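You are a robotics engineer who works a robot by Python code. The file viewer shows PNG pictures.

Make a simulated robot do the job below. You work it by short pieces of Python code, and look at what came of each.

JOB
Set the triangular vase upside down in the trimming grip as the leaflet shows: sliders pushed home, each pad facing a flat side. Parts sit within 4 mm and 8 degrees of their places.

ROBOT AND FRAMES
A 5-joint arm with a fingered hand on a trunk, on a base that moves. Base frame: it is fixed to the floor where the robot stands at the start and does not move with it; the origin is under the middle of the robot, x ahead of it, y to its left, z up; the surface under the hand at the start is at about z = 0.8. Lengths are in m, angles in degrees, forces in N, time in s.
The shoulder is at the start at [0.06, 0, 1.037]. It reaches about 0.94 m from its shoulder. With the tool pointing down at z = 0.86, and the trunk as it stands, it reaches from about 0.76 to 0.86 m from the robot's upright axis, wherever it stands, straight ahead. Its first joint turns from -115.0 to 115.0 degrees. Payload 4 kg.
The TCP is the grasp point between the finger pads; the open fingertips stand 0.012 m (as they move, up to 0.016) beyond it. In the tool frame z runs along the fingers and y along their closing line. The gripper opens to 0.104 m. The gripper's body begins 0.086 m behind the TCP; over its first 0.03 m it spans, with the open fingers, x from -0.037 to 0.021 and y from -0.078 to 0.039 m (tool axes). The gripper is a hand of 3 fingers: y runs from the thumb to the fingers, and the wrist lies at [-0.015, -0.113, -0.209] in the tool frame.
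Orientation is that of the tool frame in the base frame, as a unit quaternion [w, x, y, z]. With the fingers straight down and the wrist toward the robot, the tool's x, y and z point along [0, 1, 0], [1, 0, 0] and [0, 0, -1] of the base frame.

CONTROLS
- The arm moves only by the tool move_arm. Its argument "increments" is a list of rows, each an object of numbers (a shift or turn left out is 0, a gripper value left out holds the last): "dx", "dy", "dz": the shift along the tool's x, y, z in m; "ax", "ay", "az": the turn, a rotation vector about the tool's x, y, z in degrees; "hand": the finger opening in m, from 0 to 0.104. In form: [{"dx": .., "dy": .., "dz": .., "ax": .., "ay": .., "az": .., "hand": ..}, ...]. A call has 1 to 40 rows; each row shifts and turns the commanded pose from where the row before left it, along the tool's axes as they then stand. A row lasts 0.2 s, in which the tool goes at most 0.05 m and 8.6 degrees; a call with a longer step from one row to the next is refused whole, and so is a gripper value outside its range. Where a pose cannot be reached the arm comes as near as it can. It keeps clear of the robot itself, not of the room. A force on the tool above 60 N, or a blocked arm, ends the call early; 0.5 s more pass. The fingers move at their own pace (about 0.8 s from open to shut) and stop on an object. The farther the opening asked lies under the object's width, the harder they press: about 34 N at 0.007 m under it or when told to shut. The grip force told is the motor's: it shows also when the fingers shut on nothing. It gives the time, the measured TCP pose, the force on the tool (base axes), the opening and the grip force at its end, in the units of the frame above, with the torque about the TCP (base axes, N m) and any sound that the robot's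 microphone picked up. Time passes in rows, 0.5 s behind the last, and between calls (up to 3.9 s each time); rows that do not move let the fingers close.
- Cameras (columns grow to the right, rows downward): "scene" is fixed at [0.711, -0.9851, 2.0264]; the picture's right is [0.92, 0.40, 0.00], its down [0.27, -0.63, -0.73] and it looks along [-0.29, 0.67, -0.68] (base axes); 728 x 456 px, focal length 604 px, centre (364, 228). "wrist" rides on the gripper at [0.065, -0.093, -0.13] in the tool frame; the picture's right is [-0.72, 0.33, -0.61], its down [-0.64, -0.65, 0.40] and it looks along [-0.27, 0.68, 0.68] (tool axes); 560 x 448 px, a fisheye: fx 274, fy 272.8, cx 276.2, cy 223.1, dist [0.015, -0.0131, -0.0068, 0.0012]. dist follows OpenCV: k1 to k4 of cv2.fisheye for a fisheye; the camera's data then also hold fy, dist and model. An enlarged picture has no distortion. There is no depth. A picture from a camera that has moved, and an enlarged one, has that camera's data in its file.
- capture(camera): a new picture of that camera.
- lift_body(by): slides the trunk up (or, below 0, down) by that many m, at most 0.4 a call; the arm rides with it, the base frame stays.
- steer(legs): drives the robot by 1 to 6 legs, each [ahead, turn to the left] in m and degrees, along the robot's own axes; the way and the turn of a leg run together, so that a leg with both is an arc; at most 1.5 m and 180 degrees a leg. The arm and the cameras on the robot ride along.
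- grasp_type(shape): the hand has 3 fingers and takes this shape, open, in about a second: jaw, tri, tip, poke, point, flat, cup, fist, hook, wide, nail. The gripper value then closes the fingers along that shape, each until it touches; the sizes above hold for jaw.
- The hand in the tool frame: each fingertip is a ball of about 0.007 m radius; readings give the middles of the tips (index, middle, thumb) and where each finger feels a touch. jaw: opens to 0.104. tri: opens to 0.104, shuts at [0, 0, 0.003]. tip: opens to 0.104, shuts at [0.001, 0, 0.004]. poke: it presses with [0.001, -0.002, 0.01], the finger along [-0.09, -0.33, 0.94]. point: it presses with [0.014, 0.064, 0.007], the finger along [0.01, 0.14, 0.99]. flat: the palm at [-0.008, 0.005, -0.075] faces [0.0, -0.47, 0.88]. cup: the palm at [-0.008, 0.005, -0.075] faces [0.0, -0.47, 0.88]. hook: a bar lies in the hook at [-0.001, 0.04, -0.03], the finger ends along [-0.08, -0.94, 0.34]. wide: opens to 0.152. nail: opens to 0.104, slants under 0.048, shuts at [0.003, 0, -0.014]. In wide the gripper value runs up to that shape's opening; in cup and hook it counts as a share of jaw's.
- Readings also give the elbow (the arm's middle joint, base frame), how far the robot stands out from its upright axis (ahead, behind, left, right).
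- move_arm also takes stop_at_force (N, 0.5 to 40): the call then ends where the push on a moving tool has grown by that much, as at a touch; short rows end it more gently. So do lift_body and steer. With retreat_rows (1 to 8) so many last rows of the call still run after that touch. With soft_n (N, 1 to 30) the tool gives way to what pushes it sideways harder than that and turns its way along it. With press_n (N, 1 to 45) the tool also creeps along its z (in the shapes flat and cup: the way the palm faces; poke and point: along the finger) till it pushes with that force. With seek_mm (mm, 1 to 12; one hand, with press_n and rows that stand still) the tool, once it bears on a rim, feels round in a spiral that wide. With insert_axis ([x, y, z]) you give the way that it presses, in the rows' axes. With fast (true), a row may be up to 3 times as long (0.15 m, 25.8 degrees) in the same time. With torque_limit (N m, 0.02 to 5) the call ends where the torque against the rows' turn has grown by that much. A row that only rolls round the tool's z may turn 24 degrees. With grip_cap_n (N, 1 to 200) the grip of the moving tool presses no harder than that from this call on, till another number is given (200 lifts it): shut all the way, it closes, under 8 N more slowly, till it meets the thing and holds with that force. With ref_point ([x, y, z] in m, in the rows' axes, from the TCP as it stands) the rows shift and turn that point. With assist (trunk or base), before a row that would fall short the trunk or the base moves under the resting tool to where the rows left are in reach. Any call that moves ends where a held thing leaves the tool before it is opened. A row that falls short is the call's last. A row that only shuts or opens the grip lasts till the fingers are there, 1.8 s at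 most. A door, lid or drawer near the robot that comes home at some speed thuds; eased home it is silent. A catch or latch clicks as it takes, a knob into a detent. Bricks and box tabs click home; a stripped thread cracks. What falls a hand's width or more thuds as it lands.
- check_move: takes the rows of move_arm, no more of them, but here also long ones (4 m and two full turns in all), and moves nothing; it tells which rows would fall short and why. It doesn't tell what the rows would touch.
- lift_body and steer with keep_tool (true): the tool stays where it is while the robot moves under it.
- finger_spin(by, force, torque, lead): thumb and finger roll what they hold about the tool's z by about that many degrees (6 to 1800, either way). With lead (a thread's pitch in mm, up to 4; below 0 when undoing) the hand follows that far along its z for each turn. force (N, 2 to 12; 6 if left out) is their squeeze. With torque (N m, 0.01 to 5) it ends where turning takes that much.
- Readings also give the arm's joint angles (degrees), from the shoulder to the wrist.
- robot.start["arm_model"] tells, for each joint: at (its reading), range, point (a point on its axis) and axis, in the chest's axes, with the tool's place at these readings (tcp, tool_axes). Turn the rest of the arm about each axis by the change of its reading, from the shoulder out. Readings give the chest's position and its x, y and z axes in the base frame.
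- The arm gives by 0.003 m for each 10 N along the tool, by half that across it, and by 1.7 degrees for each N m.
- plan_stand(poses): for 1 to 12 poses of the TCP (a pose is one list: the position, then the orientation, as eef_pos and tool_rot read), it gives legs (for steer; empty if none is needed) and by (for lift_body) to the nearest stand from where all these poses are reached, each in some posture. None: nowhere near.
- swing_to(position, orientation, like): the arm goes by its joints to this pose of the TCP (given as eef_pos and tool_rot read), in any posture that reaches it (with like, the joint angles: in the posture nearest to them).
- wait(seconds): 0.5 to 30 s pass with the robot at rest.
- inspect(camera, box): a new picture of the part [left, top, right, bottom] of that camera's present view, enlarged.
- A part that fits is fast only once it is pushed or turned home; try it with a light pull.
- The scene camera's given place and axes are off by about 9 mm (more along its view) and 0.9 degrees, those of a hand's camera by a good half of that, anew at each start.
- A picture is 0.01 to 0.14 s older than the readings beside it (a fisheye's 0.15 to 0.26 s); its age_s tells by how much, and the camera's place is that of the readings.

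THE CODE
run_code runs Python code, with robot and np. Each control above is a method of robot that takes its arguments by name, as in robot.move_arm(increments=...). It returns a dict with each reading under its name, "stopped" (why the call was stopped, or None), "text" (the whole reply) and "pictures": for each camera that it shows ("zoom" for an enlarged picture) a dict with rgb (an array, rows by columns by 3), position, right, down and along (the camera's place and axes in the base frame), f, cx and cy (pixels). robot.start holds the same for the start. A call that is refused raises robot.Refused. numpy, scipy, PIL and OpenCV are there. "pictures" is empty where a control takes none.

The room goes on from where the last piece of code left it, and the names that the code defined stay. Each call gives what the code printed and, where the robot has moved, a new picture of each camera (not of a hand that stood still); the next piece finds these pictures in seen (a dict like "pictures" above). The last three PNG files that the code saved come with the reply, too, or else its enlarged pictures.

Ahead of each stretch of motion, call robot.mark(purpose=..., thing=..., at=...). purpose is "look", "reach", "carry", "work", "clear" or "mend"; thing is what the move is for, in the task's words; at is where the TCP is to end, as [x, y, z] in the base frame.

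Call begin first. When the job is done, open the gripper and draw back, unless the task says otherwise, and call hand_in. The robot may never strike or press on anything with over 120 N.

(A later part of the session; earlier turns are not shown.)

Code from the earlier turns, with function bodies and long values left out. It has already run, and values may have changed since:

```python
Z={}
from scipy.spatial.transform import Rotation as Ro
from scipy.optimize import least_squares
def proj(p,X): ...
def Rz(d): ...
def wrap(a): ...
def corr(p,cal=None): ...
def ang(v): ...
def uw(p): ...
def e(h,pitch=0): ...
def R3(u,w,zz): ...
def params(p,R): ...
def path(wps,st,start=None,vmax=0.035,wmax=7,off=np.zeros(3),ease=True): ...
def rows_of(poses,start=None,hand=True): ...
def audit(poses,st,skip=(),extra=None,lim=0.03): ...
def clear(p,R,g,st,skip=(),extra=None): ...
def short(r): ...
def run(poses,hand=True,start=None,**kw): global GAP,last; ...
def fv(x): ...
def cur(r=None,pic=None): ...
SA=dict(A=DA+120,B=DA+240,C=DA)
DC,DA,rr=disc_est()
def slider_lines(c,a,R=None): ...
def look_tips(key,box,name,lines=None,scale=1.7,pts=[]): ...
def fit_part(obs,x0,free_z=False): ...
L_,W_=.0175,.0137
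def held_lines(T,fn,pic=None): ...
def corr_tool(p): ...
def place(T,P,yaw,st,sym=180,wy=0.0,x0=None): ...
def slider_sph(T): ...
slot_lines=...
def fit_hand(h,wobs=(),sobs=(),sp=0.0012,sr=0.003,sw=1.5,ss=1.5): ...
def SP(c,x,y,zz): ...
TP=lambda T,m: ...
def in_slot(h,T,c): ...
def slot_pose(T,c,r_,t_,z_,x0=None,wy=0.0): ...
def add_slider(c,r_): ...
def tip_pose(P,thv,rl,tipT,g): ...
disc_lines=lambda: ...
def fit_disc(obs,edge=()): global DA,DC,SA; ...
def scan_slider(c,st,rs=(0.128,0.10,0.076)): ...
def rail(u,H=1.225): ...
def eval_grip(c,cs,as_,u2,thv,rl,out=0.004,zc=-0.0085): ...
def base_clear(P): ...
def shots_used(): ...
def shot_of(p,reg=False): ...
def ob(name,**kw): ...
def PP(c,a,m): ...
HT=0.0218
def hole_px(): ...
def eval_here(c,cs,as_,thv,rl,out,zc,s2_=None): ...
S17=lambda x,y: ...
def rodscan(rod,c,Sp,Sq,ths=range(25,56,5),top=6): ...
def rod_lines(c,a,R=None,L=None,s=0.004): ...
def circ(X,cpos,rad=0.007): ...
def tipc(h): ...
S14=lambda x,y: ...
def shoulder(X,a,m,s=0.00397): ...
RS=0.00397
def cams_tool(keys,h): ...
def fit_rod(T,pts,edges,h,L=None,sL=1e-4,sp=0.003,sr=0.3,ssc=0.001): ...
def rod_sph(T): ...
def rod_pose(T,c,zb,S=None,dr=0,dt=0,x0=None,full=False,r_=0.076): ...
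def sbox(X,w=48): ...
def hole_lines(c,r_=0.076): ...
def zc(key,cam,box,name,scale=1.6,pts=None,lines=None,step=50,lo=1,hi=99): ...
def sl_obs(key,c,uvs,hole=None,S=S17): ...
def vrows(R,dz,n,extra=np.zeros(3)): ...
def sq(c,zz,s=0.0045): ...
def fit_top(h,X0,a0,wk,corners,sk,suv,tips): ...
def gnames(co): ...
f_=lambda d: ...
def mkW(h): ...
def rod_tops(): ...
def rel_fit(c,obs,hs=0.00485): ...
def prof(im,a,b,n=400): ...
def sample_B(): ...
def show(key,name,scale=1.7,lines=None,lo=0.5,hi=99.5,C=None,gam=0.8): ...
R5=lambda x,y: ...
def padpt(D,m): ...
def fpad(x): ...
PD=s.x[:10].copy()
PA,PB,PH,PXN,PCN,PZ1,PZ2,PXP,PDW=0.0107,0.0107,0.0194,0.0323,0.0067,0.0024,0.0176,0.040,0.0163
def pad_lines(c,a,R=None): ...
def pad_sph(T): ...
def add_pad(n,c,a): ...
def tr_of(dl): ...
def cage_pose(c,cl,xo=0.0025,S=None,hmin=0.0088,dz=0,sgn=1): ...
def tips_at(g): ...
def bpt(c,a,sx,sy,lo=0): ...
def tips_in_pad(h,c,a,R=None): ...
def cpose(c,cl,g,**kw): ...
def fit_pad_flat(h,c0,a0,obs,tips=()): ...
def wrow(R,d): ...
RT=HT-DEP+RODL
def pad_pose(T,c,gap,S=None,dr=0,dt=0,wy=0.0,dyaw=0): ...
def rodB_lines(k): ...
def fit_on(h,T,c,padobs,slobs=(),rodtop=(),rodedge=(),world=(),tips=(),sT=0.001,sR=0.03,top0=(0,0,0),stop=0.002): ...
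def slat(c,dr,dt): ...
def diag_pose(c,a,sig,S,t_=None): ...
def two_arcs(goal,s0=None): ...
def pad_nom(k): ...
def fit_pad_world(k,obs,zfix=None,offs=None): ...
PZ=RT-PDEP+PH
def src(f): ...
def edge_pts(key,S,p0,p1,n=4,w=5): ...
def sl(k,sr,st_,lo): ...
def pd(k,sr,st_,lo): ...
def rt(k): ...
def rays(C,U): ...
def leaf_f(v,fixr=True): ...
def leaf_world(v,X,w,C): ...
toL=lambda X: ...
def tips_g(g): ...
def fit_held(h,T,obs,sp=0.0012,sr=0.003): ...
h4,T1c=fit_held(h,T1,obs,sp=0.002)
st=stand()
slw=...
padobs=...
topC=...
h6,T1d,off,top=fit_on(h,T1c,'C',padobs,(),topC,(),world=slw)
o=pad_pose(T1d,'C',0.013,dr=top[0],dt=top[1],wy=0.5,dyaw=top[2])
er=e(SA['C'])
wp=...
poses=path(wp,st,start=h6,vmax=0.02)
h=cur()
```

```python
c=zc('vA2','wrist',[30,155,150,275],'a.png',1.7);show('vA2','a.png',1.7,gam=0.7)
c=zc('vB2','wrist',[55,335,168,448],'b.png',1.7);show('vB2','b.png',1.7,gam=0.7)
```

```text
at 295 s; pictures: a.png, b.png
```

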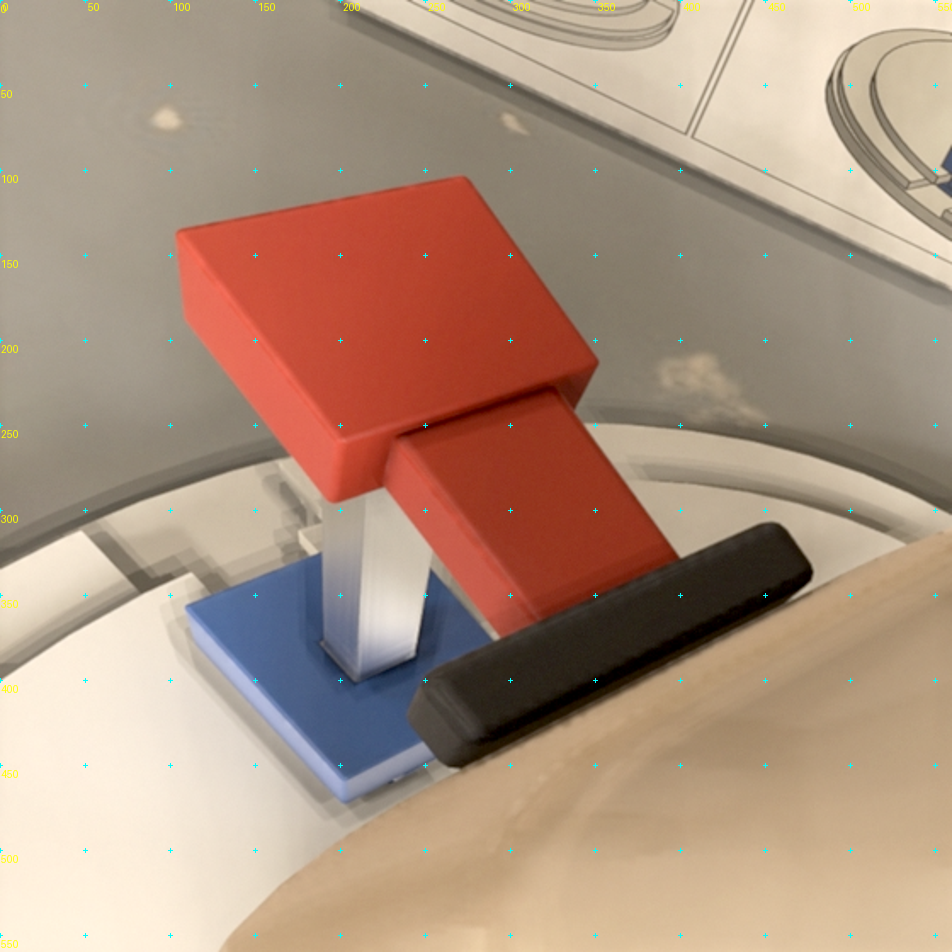

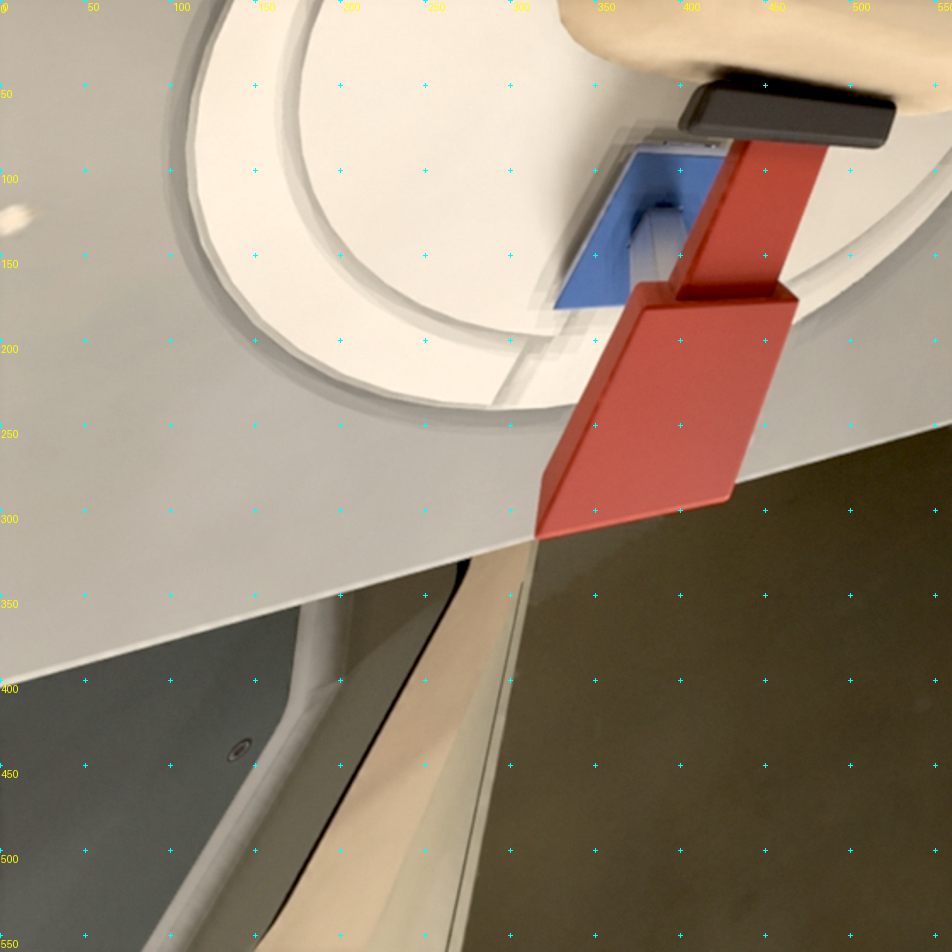

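```python
def bundle(hands,T,held,pads,sliders,rod,c='C',extra=()):
    """hands: {shot name:(h,[wrist keys])}; held: (shot,key,S,L); pads: (slot,key,S,L); sliders: (slot,key,S,L); rod: (key,S,L)"""
    names=list(hands);own={k:n for n in names for k in hands[n][1]};n=len(names);C={}
    def cam(k):
        if k not in C: C[k]=corr_tool(Z[k]) if k in own else corr(Z[k])
        return C[k]
    ks=sorted({o[0] for o in pads});i0=6*n;iP=i0+6;iR=iP+6*len(ks);iS=iR+4;N=iS+9
    def un(x):
        H={m:(hands[m][0][0]+x[6*i:6*i+3],Ro.from_rotvec(x[6*i+3:6*i+6]).as_matrix()@hands[m][0][1]) for i,m in enumerate(names)}
        TT=(T[0]+x[i0:i0+3],Ro.from_rotvec(x[i0+3:i0+6]).as_matrix()@T[1])
        PP={k:(SP(k,0.076+x[iP+6*j],x[iP+6*j+1],PZ+x[iP+6*j+2]),Rz(SA[k])@Ro.from_rotvec(x[iP+6*j+3:iP+6*j+6]).as_matrix()@Rz(180)) for j,k in enumerate(ks)}
        return H,TT,PP
    def f(x):
        H,TT,PP=un(x);o=[]
        def add(k,S,X,L,w=1.5):
            X=np.array(X)
            if k in own: p,R=H[own[k]];X=(X-p)@R
            o.extend((proj(cam(k),X)-np.array([S(*u) for _,u in L])).ravel()/w)
        for m_,k,S,L in held: p,R=H[m_];add(k,S,[p+R@(TT[0]+TT[1]@padpt(PD,m)) for m,_ in L],L)
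        for s_,k,S,L in pads: add(k,S,[PP[s_][0]+PP[s_][1]@padpt(PD,m) for m,_ in L],L)
        for s_,k,S,L in sliders:
            j=iS+3*'ABC'.index(s_);add(k,S,[SP(s_,0.076+x[j],x[j+1],HT)+Rz(SA[s_]+x[j+2])@[m[0]*L_,m[1]*W_,0] for m,_ in L],L)
        for k,S,L in rod: add(k,S,[SP(c,0.076+x[iR],x[iR+1],RT-0.0011+x[iR+2])+Rz(SA[c]+x[iR+3])@[m[0]*RS,m[1]*RS,0] for m,_ in L],L)
        pr=np.r_[np.tile([.002]*3+[.004]*3,n),[.002]*3+[.05]*3,np.tile([.01]*3+[.3]*3,len(ks)),[.003,.003,.0015,4],np.tile([.001,.0006,1.5],3)]
        return np.r_[o,x/pr]
    xs=np.r_[np.tile([.001]*3+[.01]*3,n+1+len(ks)),.001,.001,.001,1,np.tile([.001,.001,1],3)]
    s=least_squares(f,np.zeros(N),x_scale=xs,loss='soft_l1');x=s.x;H,TT,PP=un(x);cov=np.linalg.inv(s.jac.T@s.jac);sd=np.sqrt(np.diag(cov))
    print('rms px',(s.fun[:-N].std()*1.5).round(2),'max',np.abs(s.fun[:-N]*1.5).max().round(1))
    for i,m in enumerate(names): print('hand',m,(x[6*i:6*i+3]*1000).round(1),np.degrees(x[6*i+3:6*i+6]).round(2))
    for j,k in enumerate(ks):
        v=x[iP+6*j:iP+6*j+6];c_,R=PP[k];loc=lambda m:((Rz(SA[k]).T@(c_+R@m-SP(k,0.076,0,PZ)-Rz(SA[k]+180)@m))*1000).round(1)
        print('pad',k,'top r,t,z',(v[:3]*1000).round(1),'mouth',loc(np.array([0,0,-PH])),'mid',loc(np.array([.0146,0,-PH/2])),'roll,pitch,yaw',np.degrees(v[3:]).round(1),'total',np.degrees(np.linalg.norm(v[3:])).round(1))
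    print('sliders',(x[iS:].reshape(3,3)*[1000,1000,1]).round(1).tolist(),'rod top',(x[iR:iR+4]*[1000,1000,1000,1]).round(1))
    def out(x):
        H,TT,_=un(x);hh=H[names[-1]];Rw=Rz(SA[c]).T@hh[1]@TT[1];b=Rz(SA[c]).T@(hh[0]+hh[1]@(TT[0]+TT[1]@[0,0,-PH])-DC)
        return np.r_[(b-[0.076+x[iR],x[iR+1],RT+x[iR+2]])*1000,wrap(ang(Rw[:,0])-180-x[iR+3]),np.degrees(Rw[:2,2])]
    o=out(x);Jo=np.array([(out(x+np.eye(N)[i]*1e-5)-o)/1e-5 for i in range(N)]).T
    if held: print('hole - rod top: r,t,z, yaw, tilt r,t',o.round(1),'sd',np.sqrt(np.diag(Jo@cov@Jo.T)).round(1))
    return H,TT,PP,o,x
B_=lambda sx,sy,lo=0:('b',sx,sy,lo)
heldO=[('s1',)+padobs[0],('s1',)+padobs[1],
('s2','w6s',S14,[(B_(1,-1),(566,129)),(B_(-1,-1),(765,212)),(B_(-1,1),(697,338)),(B_(1,1),(498,256)),(B_(1,1,1),(458,381)),(B_(-1,1,1),(655,464)),(('p',1,1,1),(174,298)),(('p',-1,1,1),(246,330))]),
('s2','w6',S17,[(B_(1,-1),(503,307)),(B_(-1,-1),(661,304)),(B_(1,-1,1),(381,361)),(('p',-1,1,0),(356,647))])]
padsO=[('A','vA',S17,[(B_(-1,-1),(414,229)),(B_(-1,1),(604,184)),(B_(1,1),(697,357)),(B_(1,-1),(514,417)),(B_(-1,-1,1),(361,293)),(B_(1,-1,1),(461,467)),(('p',-1,1,0),(826,513)),(('p',1,1,0),(860,570)),(('p',-1,-1,1),(510,655)),(('p',1,-1,1),(543,714))]),
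('B','vB',S17,[(B_(1,1),(564,394)),(B_(1,-1),(747,451)),(B_(-1,-1),(664,661)),(B_(-1,1),(464,609)),(B_(-1,1,1),(407,614)),(B_(1,1,1),(507,410)),(('p',1,1,0),(644,120)),(('p',1,-1,0),(884,222)),(('p',-1,-1,0),(864,280)),(('p',-1,1,1),(556,208))]),
('A','pAs',S14,[(B_(-1,-1),(378,267)),(B_(-1,1),(580,271)),(B_(1,1),(609,425)),(B_(1,-1),(407,423))]),
('B','pBs',S14,[(B_(-1,1),(292,274)),(B_(1,1),(450,197)),(B_(1,-1),(594,334)),(B_(-1,-1),(436,412)),(B_(-1,1,1),(252,404)),(B_(-1,-1,1),(396,543)),(B_(1,-1,1),(552,466))]),
('A','vA2',S17,[(B_(-1,-1),(176,231)),(B_(-1,1),(466,175)),(B_(1,1),(599,363)),(B_(1,-1),(341,442)),(B_(-1,-1,1),(185,318)),(B_(1,-1,1),(332,504)),(('p',-1,1,0),(779,518)),(('p',1,1,0),(817,577))]),
('B','vB2',S17,[(B_(1,1),(645,308)),(B_(1,-1),(799,300)),(B_(-1,-1),(729,500)),(B_(-1,1),(535,540)),(B_(1,1,1),(637,283)),(B_(-1,1,1),(541,477))])]
slO=[('A','vA',S17,[((1,1),(136,565)),((1,-1),(323,498)),((-1,-1),(447,684)),((-1,1),(273,763))]),('B','vB',S17,[((-1,-1),(327,380)),((-1,1),(496,428)),((1,1),(379,656)),((1,-1),(191,617))]),
('A','vA2',S17,[((1,1),(186,606)),((-1,1),(346,780))]),('B','vB2',S17,[((-1,-1),(636,153)),((1,-1),(553,309))])]
rodO=topC+[('w6s',S14,[((-1,-1),(517,442)),((1,-1),(588,470))])]
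hands={'s1':(h6,['w5','vA','vB','topCw']),'s2':(h,['w6','vA2','vB2'])}
H,T1e,PP,off,xb=bundle(hands,T1d,heldO,padsO,slO,rodO)
```

```text
rms px 1.07 max 3.3
hand s1 [-0.8 -1.3  2.3] [ 0.13 -0.03 -0.36]
hand s2 [-0.1  0.6  0.6] [-0.21 -0.02 -0.06]
pad A top r,t,z [-2.4 -0.   0.8] mouth [-1.  -0.1  0.9] mid [-1.7  0.6 -0.2] roll,pitch,yaw [-0.2 -4.2 -2.8] total 5.0
pad B top r,t,z [-2.7 -0.9  0.6] mouth [-1.3 -0.9  0.6] mid [-2.  -1.2 -0.5] roll,pitch,yaw [-0.  -4.2  1.1] total 4.3
sliders [[0.3, -0.3, -0.4], [0.2, -0.2, 1.4], [0.0, 0.0, 0.0]] rod top [-0.   0.6  1.7 -1.4]
hole - rod top: r,t,z, yaw, tilt r,t [ 0.1 -0.4 11.6 -2.5 -0.7  0.6] sd [0.1 0.3 0.3 1.  0.3 0.4]
at 295 s; pictures: none, as the robot has not moved
```

```python
hC0=h
rows=vrows(h[1],-0.008,2,slat('C',-0.0001,0.0004))+[dict(dz=0),dict(dz=0)]
r=robot.move_arm(increments=rows,stop_at_force=4);last=r;short(r)
h=cur();print((Rz(SA['C']).T@(h[0]-hC0[0]))*1000)
c=zc('w7s','scene',sbox(SP('C',0.068,0,RT+0.012),24),'b.png',1.4)
c=zc('w7','wrist',[190,205,330,345],'d.png',1.7)
c=zc('vA3','wrist',[25,155,145,275],'a.png',1.7);show('vA3','a.png',1.7,gam=0.7)
c=zc('vB3','wrist',[55,335,168,448],'c.png',1.7);show('vB3','c.png',1.7,gam=0.7);show('w7s','b.png',1.4)
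```

```text
{'stopped': None, 'clock': 295.5, 'eef_pos': [0.7581, -0.0004, 0.9958], 'wrist_force': [0.2, 0.1, -0.1], 'torque': [0.01, 0.04, 0.0], 'finger_gap': 0.0201, 'finger_force': 10.1, 'fingertips': [[0.0069, 0.0143, 0.0043], [-0.0109, 0.0171, 0.0026], [-0.0004, -0.0178, 0.0027]], 'joint angles': [-68.7, 35.0, 0.0, 111.0, 0.0, -2.1, -8.1], 'chest position': [0.2373, -0.2718, 1.2258]} ['mean force: [-0.01, 0.1, -0.12]', 'touch: [[0.0041, 0.0115, 0.0039], [-0.0067, 0.0141, 0.0035], [-0.0003, -0.0136, 0.002]]', "joints allow a turn about the tool's z of: [0.0, 0.0]"]
[ 1.0104  1.0115 -7.067 ]
at 296 s; pictures: scene, wrist, a.png, c.png, b.png
```

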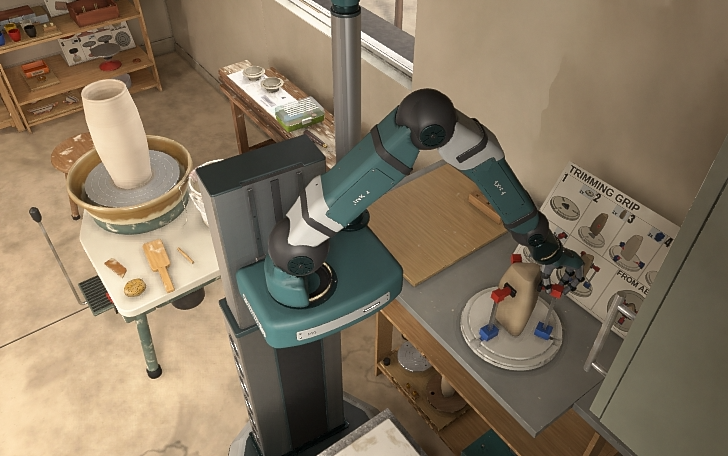

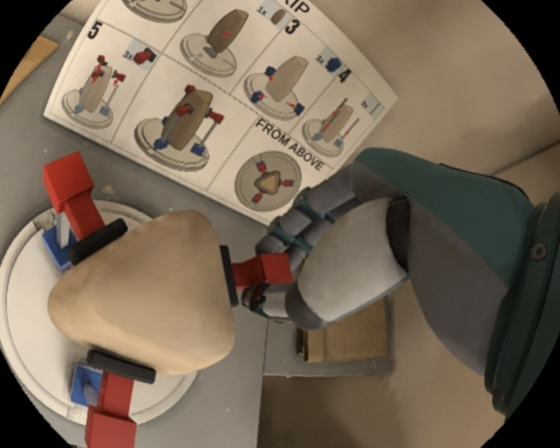

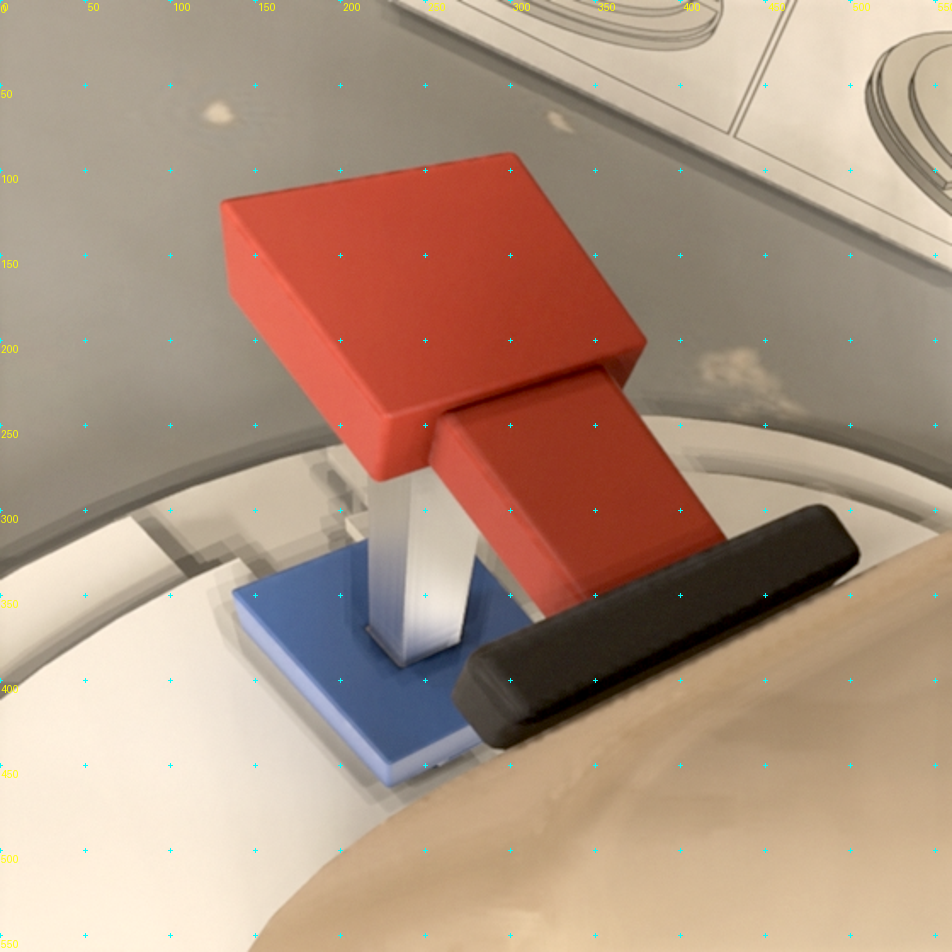

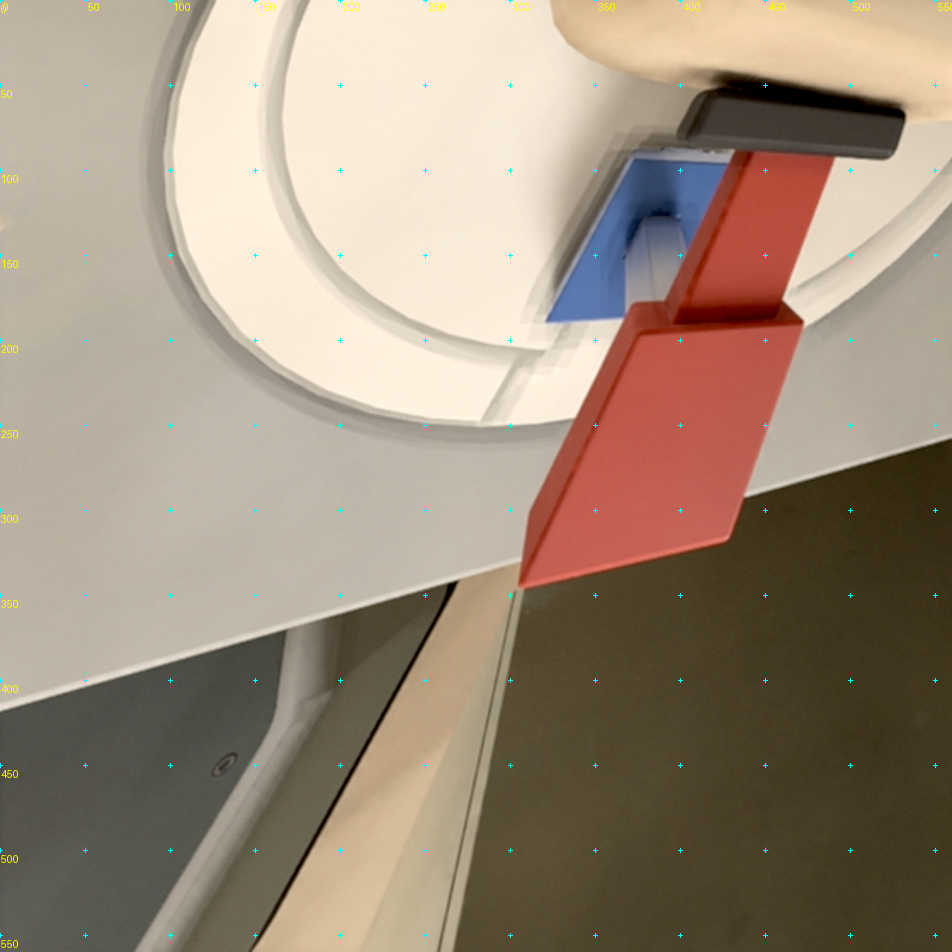

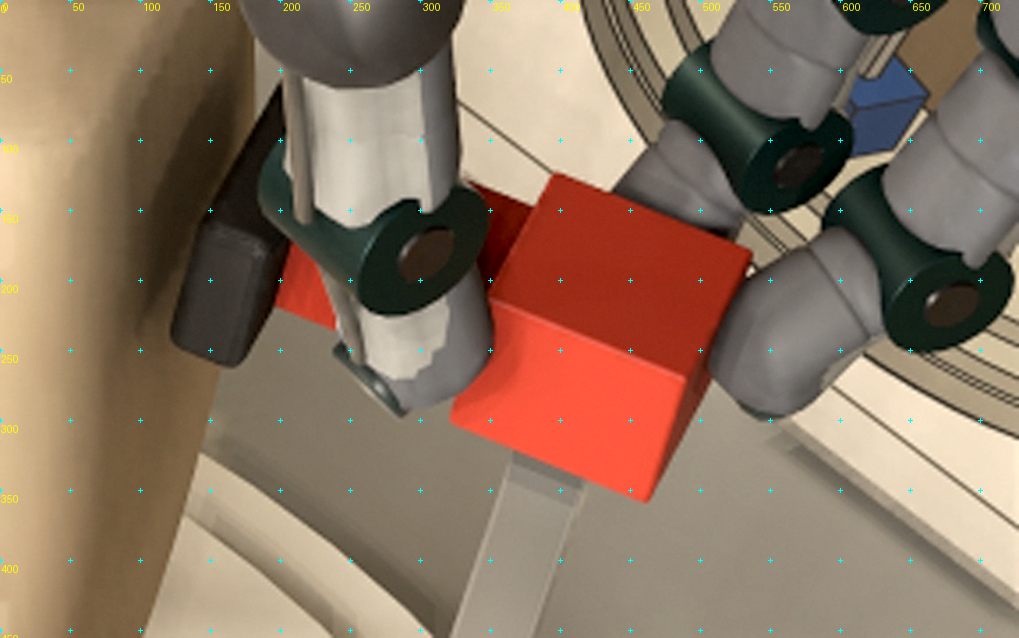

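```python
heldO+=[('s3','w7s',S14,[(B_(1,-1),(555,171)),(B_(-1,-1),(753,253)),(B_(-1,1),(685,379)),(B_(1,1),(489,298)),(B_(1,1,1),(450,422)),(B_(-1,1,1),(646,504)),(('p',1,1,1),(167,340)),(('p',-1,1,1),(238,371))])]
padsO+=[('A','vA3',S17,[(B_(-1,-1),(220,202)),(B_(-1,1),(515,151)),(B_(1,1),(648,341)),(B_(1,-1),(386,417)),(B_(-1,-1,1),(229,293)),(B_(1,-1,1),(378,483)),(('p',-1,1,0),(821,500)),(('p',1,1,0),(864,559))]),
('B','vB3',S17,[(B_(1,1),(640,333)),(B_(1,-1),(804,322)),(B_(-1,-1),(728,541)),(B_(-1,1),(518,588)),(B_(1,1,1),(632,303)),(B_(-1,1,1),(528,516))])]
slO+=[('A','vA3',S17,[((1,1),(232,591)),((-1,1),(391,764))]),('B','vB3',S17,[((-1,-1),(633,159)),((1,-1),(546,322))])]
hands['s3']=(h,['vA3','vB3','w7'])
H,T1e,PP,off,xb=bundle(hands,T1d,heldO,padsO,slO,rodO)
```

```text
rms px 1.01 max 3.8
hand s1 [-0.8 -1.4  2.3] [ 0.17 -0.03 -0.34]
hand s2 [-0.1  0.6  0.6] [-0.18 -0.02 -0.05]
hand s3 [-0.8  0.6  0.2] [-0.11 -0.05 -0.06]
pad A top r,t,z [-2.4 -0.   0.8] mouth [-1.  -0.1  0.8] mid [-1.7  0.7 -0.2] roll,pitch,yaw [-0.1 -4.1 -2.8] total 5.0
pad B top r,t,z [-2.7 -0.9  0.6] mouth [-1.3 -0.9  0.7] mid [-1.9 -1.2 -0.4] roll,pitch,yaw [-0.  -4.2  1.1] total 4.4
sliders [[0.4, -0.4, -0.3], [0.1, -0.2, 1.5], [0.0, 0.0, 0.0]] rod top [-0.   0.6  1.7 -1.4]
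hole - rod top: r,t,z, yaw, tilt r,t [ 0.5  0.5  4.1 -2.3 -0.8  0.8] sd [0.1 0.3 0.3 1.  0.3 0.4]
at 296 s; pictures: none, as the robot has not moved
```

```python
hC1=h
rows=vrows(h[1],-0.002,1,slat('C',-0.0005,-0.0004))+vrows(h[1],-0.016,8)
r=robot.move_arm(increments=rows,stop_at_force=4);last=r;short(r)
h=cur();print((Rz(SA['C']).T@(h[0]-hC1[0]))*1000, Rz(SA['C']).T@np.array(r['wrist_force']))
c=zc('w8s','scene',sbox(SP('C',0.068,0,RT+0.012),24),'b.png',1.4,lines=pad_nom('C'))
c=zc('w8','wrist',[190,205,330,345],'a.png',1.7)
```

```text
{'stopped': "stopped in row 9: the force on the tool changed by as much as was asked; the commanded pose now lies on the row's line, as far along as the tool got", 'clock': 298.1, 'eef_pos': [0.7578, -0.0008, 0.9804], 'wrist_force': [-1.0, -0.3, 1.0], 'torque': [-0.01, -0.04, -0.03], 'finger_gap': 0.0202, 'finger_force': 10.0, 'fingertips': [[0.0069, 0.0143, 0.0043], [-0.0109, 0.0171, 0.0026], [-0.0003, -0.019, 0.0029]], 'joint angles': [-68.7, 37.0, 0.0, 110.9, 0.0, -4.0, -8.1], 'chest position': [0.2371, -0.2719, 1.2258]} ['touch: [[0.0041, 0.0114, 0.0031], [-0.0084, 0.0143, 0.0025], [0.0004, -0.0142, 0.002]]', "joints allow a turn about the tool's z of: [0.0, 0.0]", "stopped in row 9: the force on the tool changed by as much as was asked; the commanded pose now lies on the row's line, as far along as the tool got"]
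[ -0.4801   0.198  -15.457 ] [-0.9686 -0.3897  1.    ]
at 298 s; pictures: scene, wrist, b.png, a.png
```

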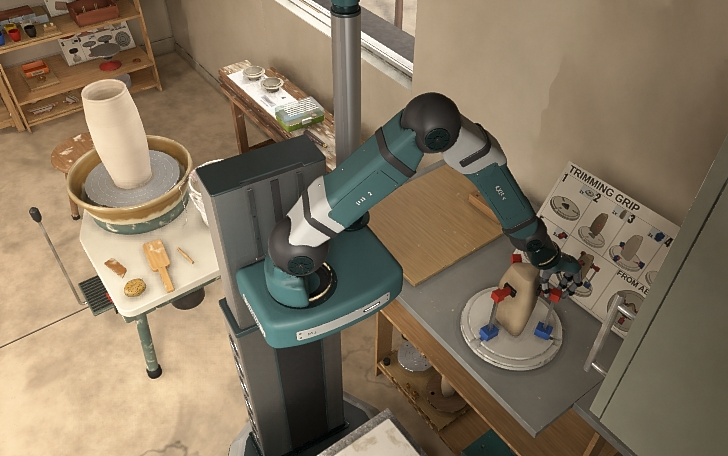

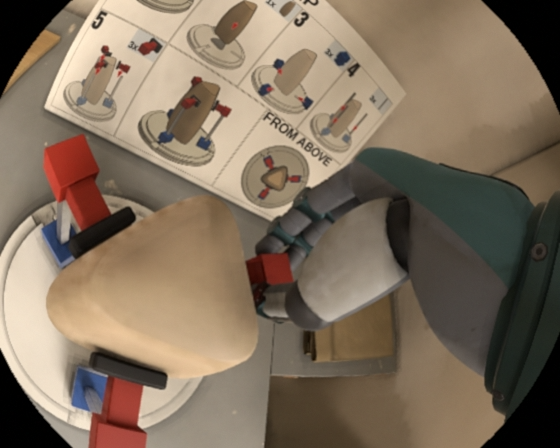

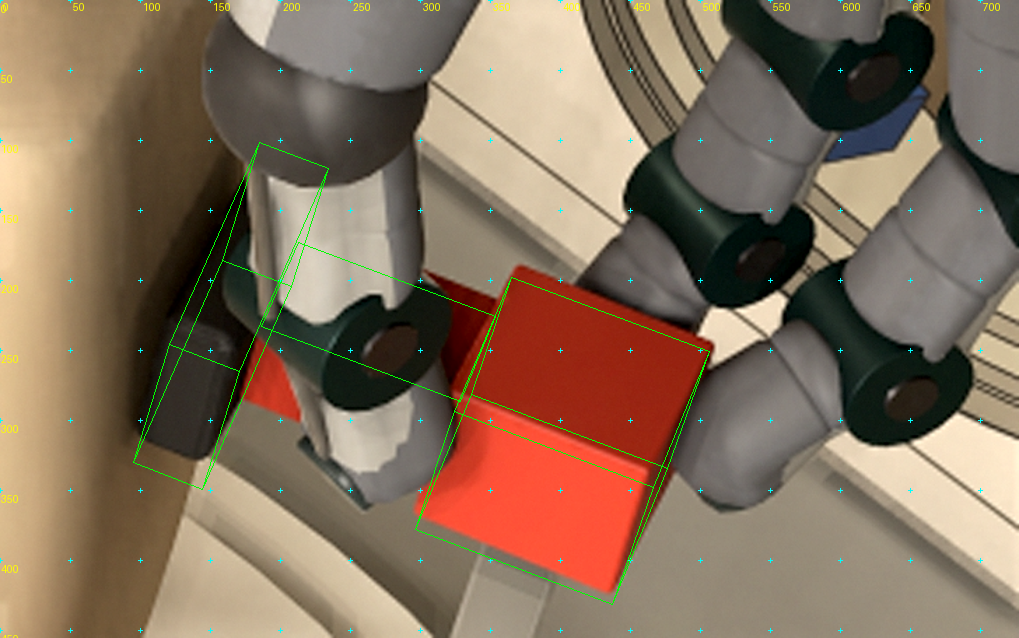

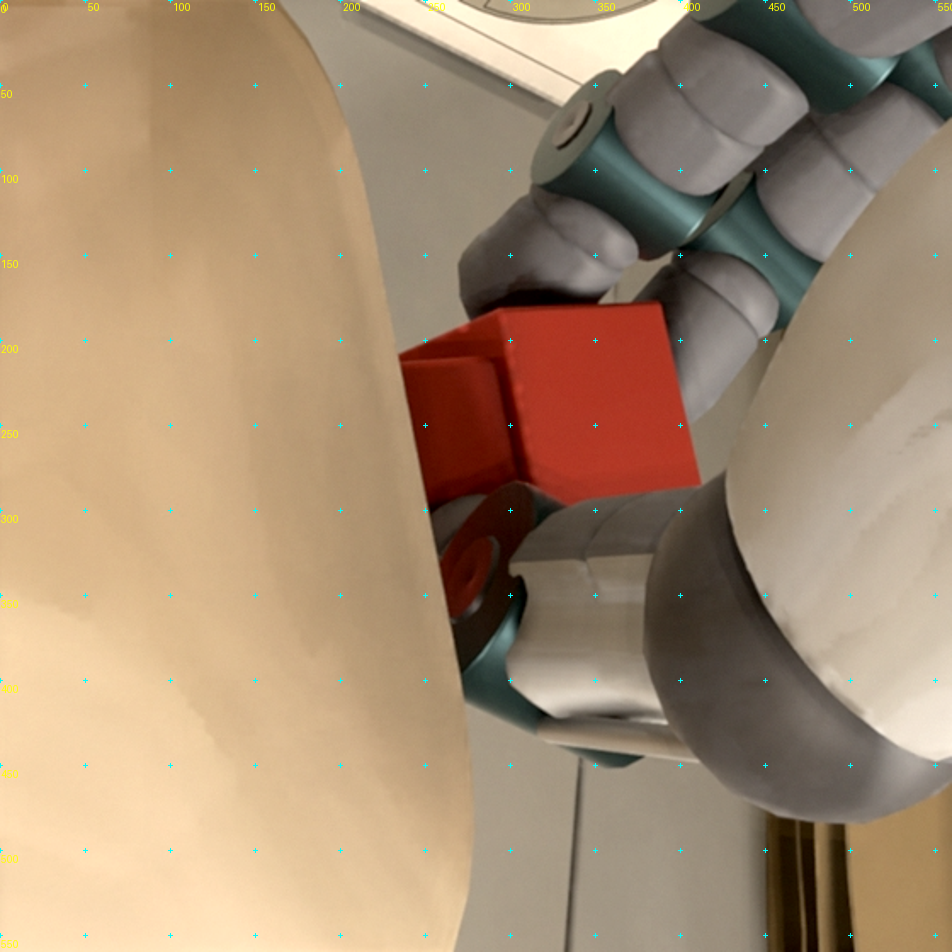

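```python
robot.mark(purpose='work',thing='pad',at=[float(v) for v in h[0]+[0,0,-0.002]])
r=robot.move_arm(increments=vrows(h[1],-0.005,5),stop_at_force=7);last=r;short(r)
h=cur();print((Rz(SA['C']).T@(h[0]-hC1[0]))*1000, Rz(SA['C']).T@np.array(r['wrist_force']))
inp=lambda X:(((np.array(X)-T1e[0])@T1e[1]+[0,0,PH])*1000).round(1).tolist()
print('now',inp(last['fingertips']))
for g in (0.026,0.028,0.030,0.032): print(g,inp(tips_g(g)+[[0,0,0],[0,0,0],[0,-0.001,0]]),f_(clear(*h,g,st,skip=('rodC',))[0]))
c=zc('w9s','scene',sbox(SP('C',0.068,0,RT+0.012),24),'b.png',1.4,lines=pad_nom('C'))
```

```text
{'stopped': "stopped in row 5: the force on the tool changed by as much as was asked; the commanded pose now lies on the row's line, as far along as the tool got", 'clock': 299.8, 'eef_pos': [0.7577, -0.0007, 0.9801], 'wrist_force': [0.5, -0.2, 2.5], 'torque': [0.02, -0.01, -0.03], 'finger_gap': 0.021, 'finger_force': 9.8, 'fingertips': [[0.0069, 0.0143, 0.0043], [-0.0109, 0.0171, 0.0026], [-0.0003, -0.019, 0.0029]], 'joint angles': [-68.7, 37.1, 0.0, 110.9, 0.0, -4.1, -8.1], 'chest position': [0.237, -0.272, 1.2258]} ['touch: [[0.005, 0.0099, 0.0041], [-0.007, 0.0138, 0.0035], [-0.0004, -0.0143, 0.0028]]', "joints allow a turn about the tool's z of: [0.0, 0.0]", "stopped in row 5: the force on the tool changed by as much as was asked; the commanded pose now lies on the row's line, as far along as the tool got"]
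[ -0.5862   0.3064 -15.7536] [ 0.5161 -0.1537  2.5   ]
now [[0.2, -16.0, 10.5], [-14.7, -6.1, 13.3], [17.5, 13.3, 13.1]]
0.026 [[-4.3, -19.6, 10.8], [-16.8, -8.1, 11.9], [19.8, 15.3, 13.1]] {'vase': 0.013}
0.028 [[-5.0, -20.3, 10.7], [-17.5, -8.8, 11.8], [20.4, 16.0, 13.1]] {'vase': 0.013}
0.03 [[-5.7, -21.0, 10.7], [-18.2, -9.6, 11.8], [21.1, 16.8, 13.1]] {'vase': 0.013}
0.032 [[-6.3, -21.8, 10.7], [-18.8, -10.3, 11.8], [21.8, 17.5, 13.1]] {'vase': 0.013}
at 300 s; pictures: scene, wrist, b.png
```

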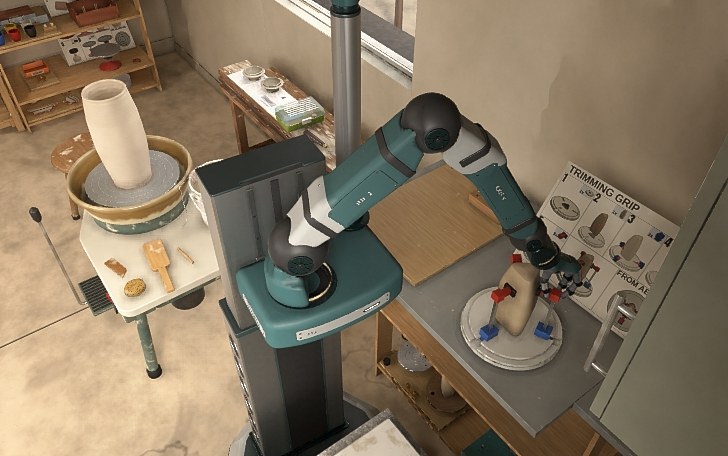

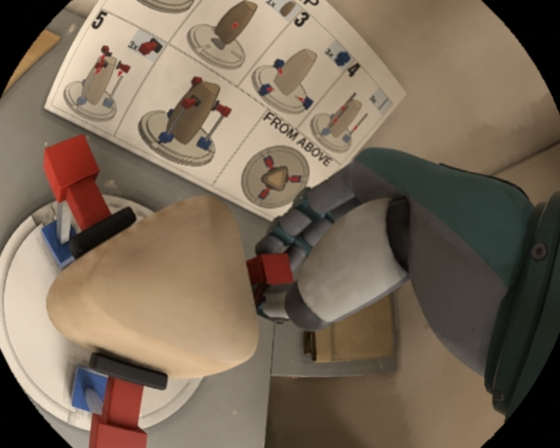

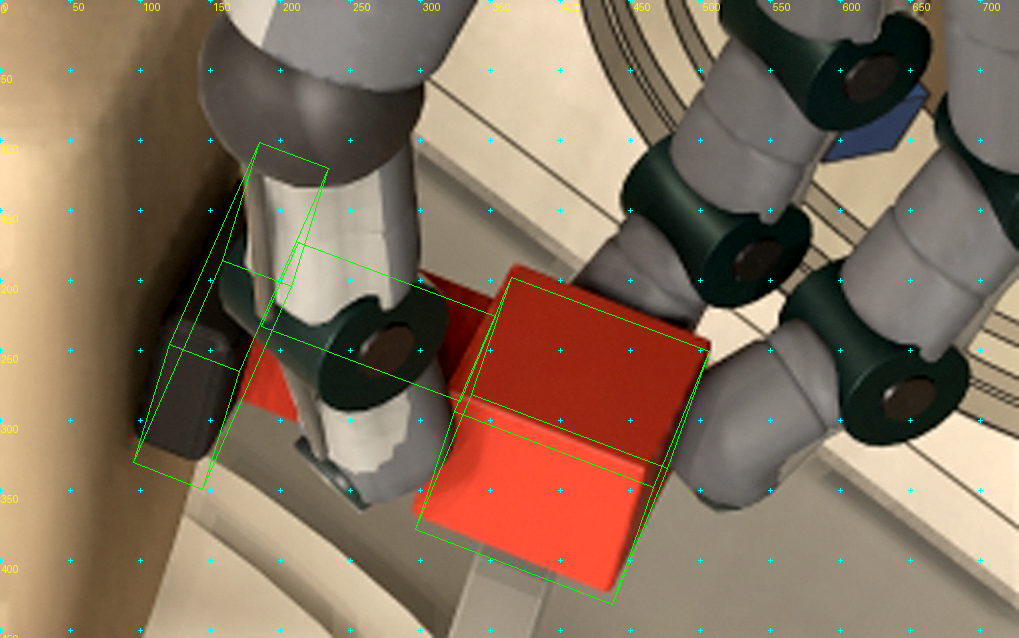

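```python
add_pad('padC',SP('C',0.075,0,PZ),SA['C']+180-3.5)
t0,r0=params(*h);GAP=0.031
wp=[(h[0]+[0,0,0.028],t0,r0,0.031),(h[0]+[0,0,0.075]+0.004*er,t0,r0,0.04),(R3(0.635,0.35,1.125),t0,r0,0.07),(R3(0.60,0.31,1.16),t0+2,r0,0.09)]
poses=path(wp,st,start=h,vmax=0.028)
audit(poses,st,lim=0.06)
for q in poses: print(np.r_[uw(q[0]),q[0][2],q[2]].round(3),f_(clear(*q,st)[0]))
print({k:round(v,3) for k,v in clear(*poses[-1],st)[0].items() if v<0.2})
```

```text
11 rows; joint margin 21.0 (10, array([-70.,   3., 126.,  13.,  -8.])) near: {'vase': (0.0145, 0), 'rodC': (0.0123, 0), 'padB': (0.0524, 0), 'padC': (-0.0027, 0)}
[0.653 0.388 0.989 0.031] {'vase': 0.014, 'rodC': 0.012, 'padC': -0.003}
[0.653 0.388 1.007 0.031] {'vase': 0.019, 'rodC': 0.025, 'padC': 0.014}
[0.654 0.389 1.031 0.034] {'vase': 0.027}
[0.656 0.39  1.056 0.04 ] {}
[0.653 0.383 1.079 0.048] {}
[0.647 0.371 1.099 0.057] {}
[0.639 0.357 1.117 0.066] {}
[0.629 0.342 1.134 0.075] {}
[0.616 0.327 1.148 0.082] {}
[0.605 0.316 1.156 0.088] {}
[0.6  0.31 1.16 0.09] {}
{'self': 0.174, 'vase': 0.131, 'rodA': 0.194, 'rodC': 0.18, 'rodB': 0.175, 'padB': 0.165, 'padA': 0.173, 'padC': 0.165}
at 300 s; pictures: none, as the robot has not moved
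```

```python
robot.mark(purpose='clear',thing='pad',at=[float(v) for v in poses[-1][0]])
rows=[dict(hand=0.031)]+rows_of(poses,h)+[dict(dz=0)]
r=robot.move_arm(increments=rows);last=r;short(r);GAP=0.09
h=cur()
c=zc('fCs','scene',sbox(SP('C',0.062,0,RT),24),'b.png',1.4,lines=pad_nom('C'))
c=zc('fall','scene',sbox(DC+[0,0,0.08],72),'c.png',1.4)
```

```text
{'stopped': None, 'clock': 303.4, 'eef_pos': [0.6708, -0.0408, 1.1596], 'wrist_force': [-0.6, 0.2, -0.1], 'torque': [0.01, 0.01, 0.03], 'finger_gap': 0.0909, 'finger_force': 0.1, 'fingertips': [[0.006, 0.0521, 0.004], [-0.0114, 0.0522, 0.0042], [0.0001, -0.0527, 0.0031]], 'joint angles': [-70.1, 2.7, 0.0, 126.5, 0.0, 12.6, -8.2], 'chest position': [0.2369, -0.2713, 1.2248]} ["joints allow a turn about the tool's z of: [0.0, 0.0]"]
at 303 s; pictures: scene, wrist, b.png, c.png
```

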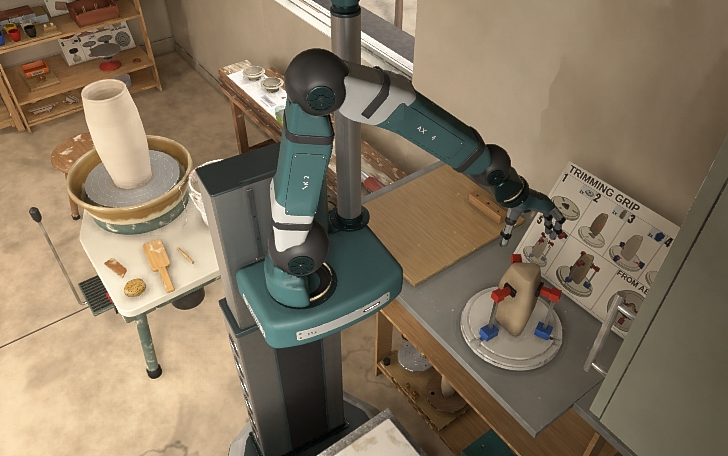

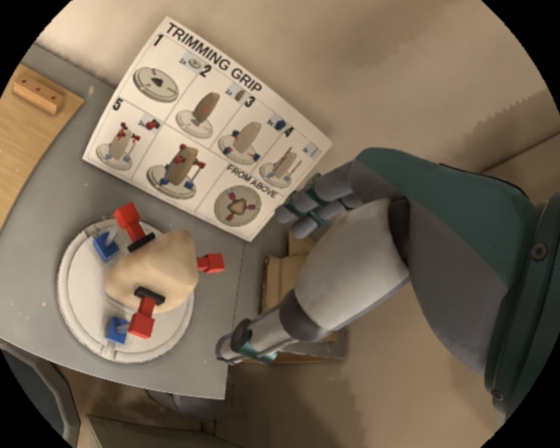

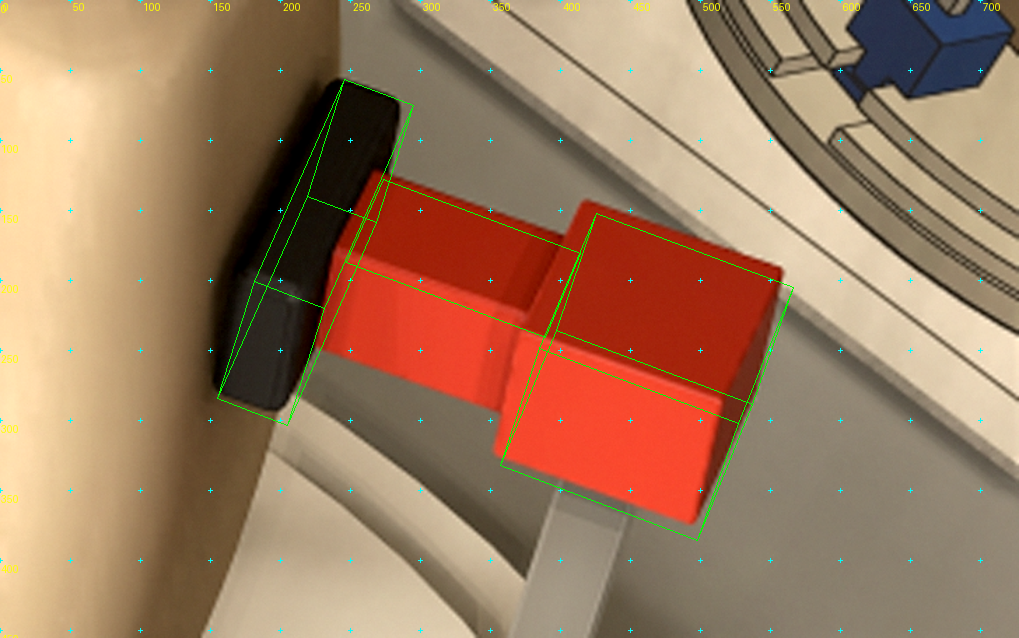

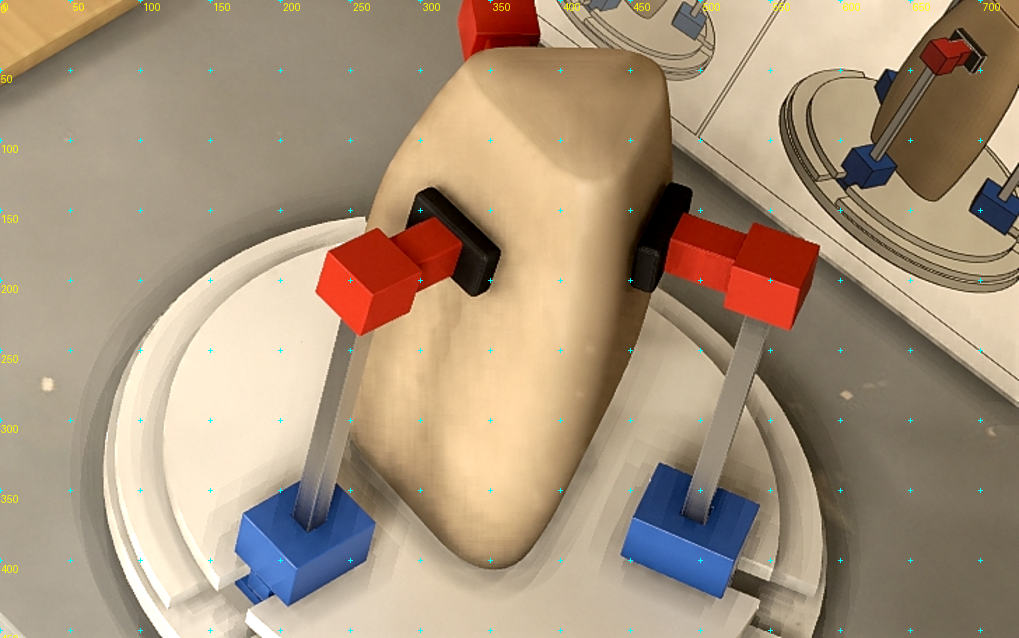

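```python
c=zc('fw','wrist',[50,195,230,375],'a.png',1.7);show('fw','a.png',1.7,gam=0.75)
c=zc('fwC','wrist',[180,235,240,295],'b.png',1.7);show('fwC','b.png',1.7,gam=0.75)
c=zc('fsl','scene',sbox(DC+[0,0,0.0],60),'c.png',1.4,lines=[x for k in 'BC' for x in slider_lines(SP(k,0.076,0,HT),SA[k])[:2]]+slot_lines('B')+slot_lines('C'))
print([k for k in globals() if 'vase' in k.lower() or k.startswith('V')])
```

```text
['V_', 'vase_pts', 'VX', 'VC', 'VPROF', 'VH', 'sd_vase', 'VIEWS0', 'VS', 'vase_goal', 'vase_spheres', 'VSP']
at 303 s; pictures: a.png, b.png, c.png
```

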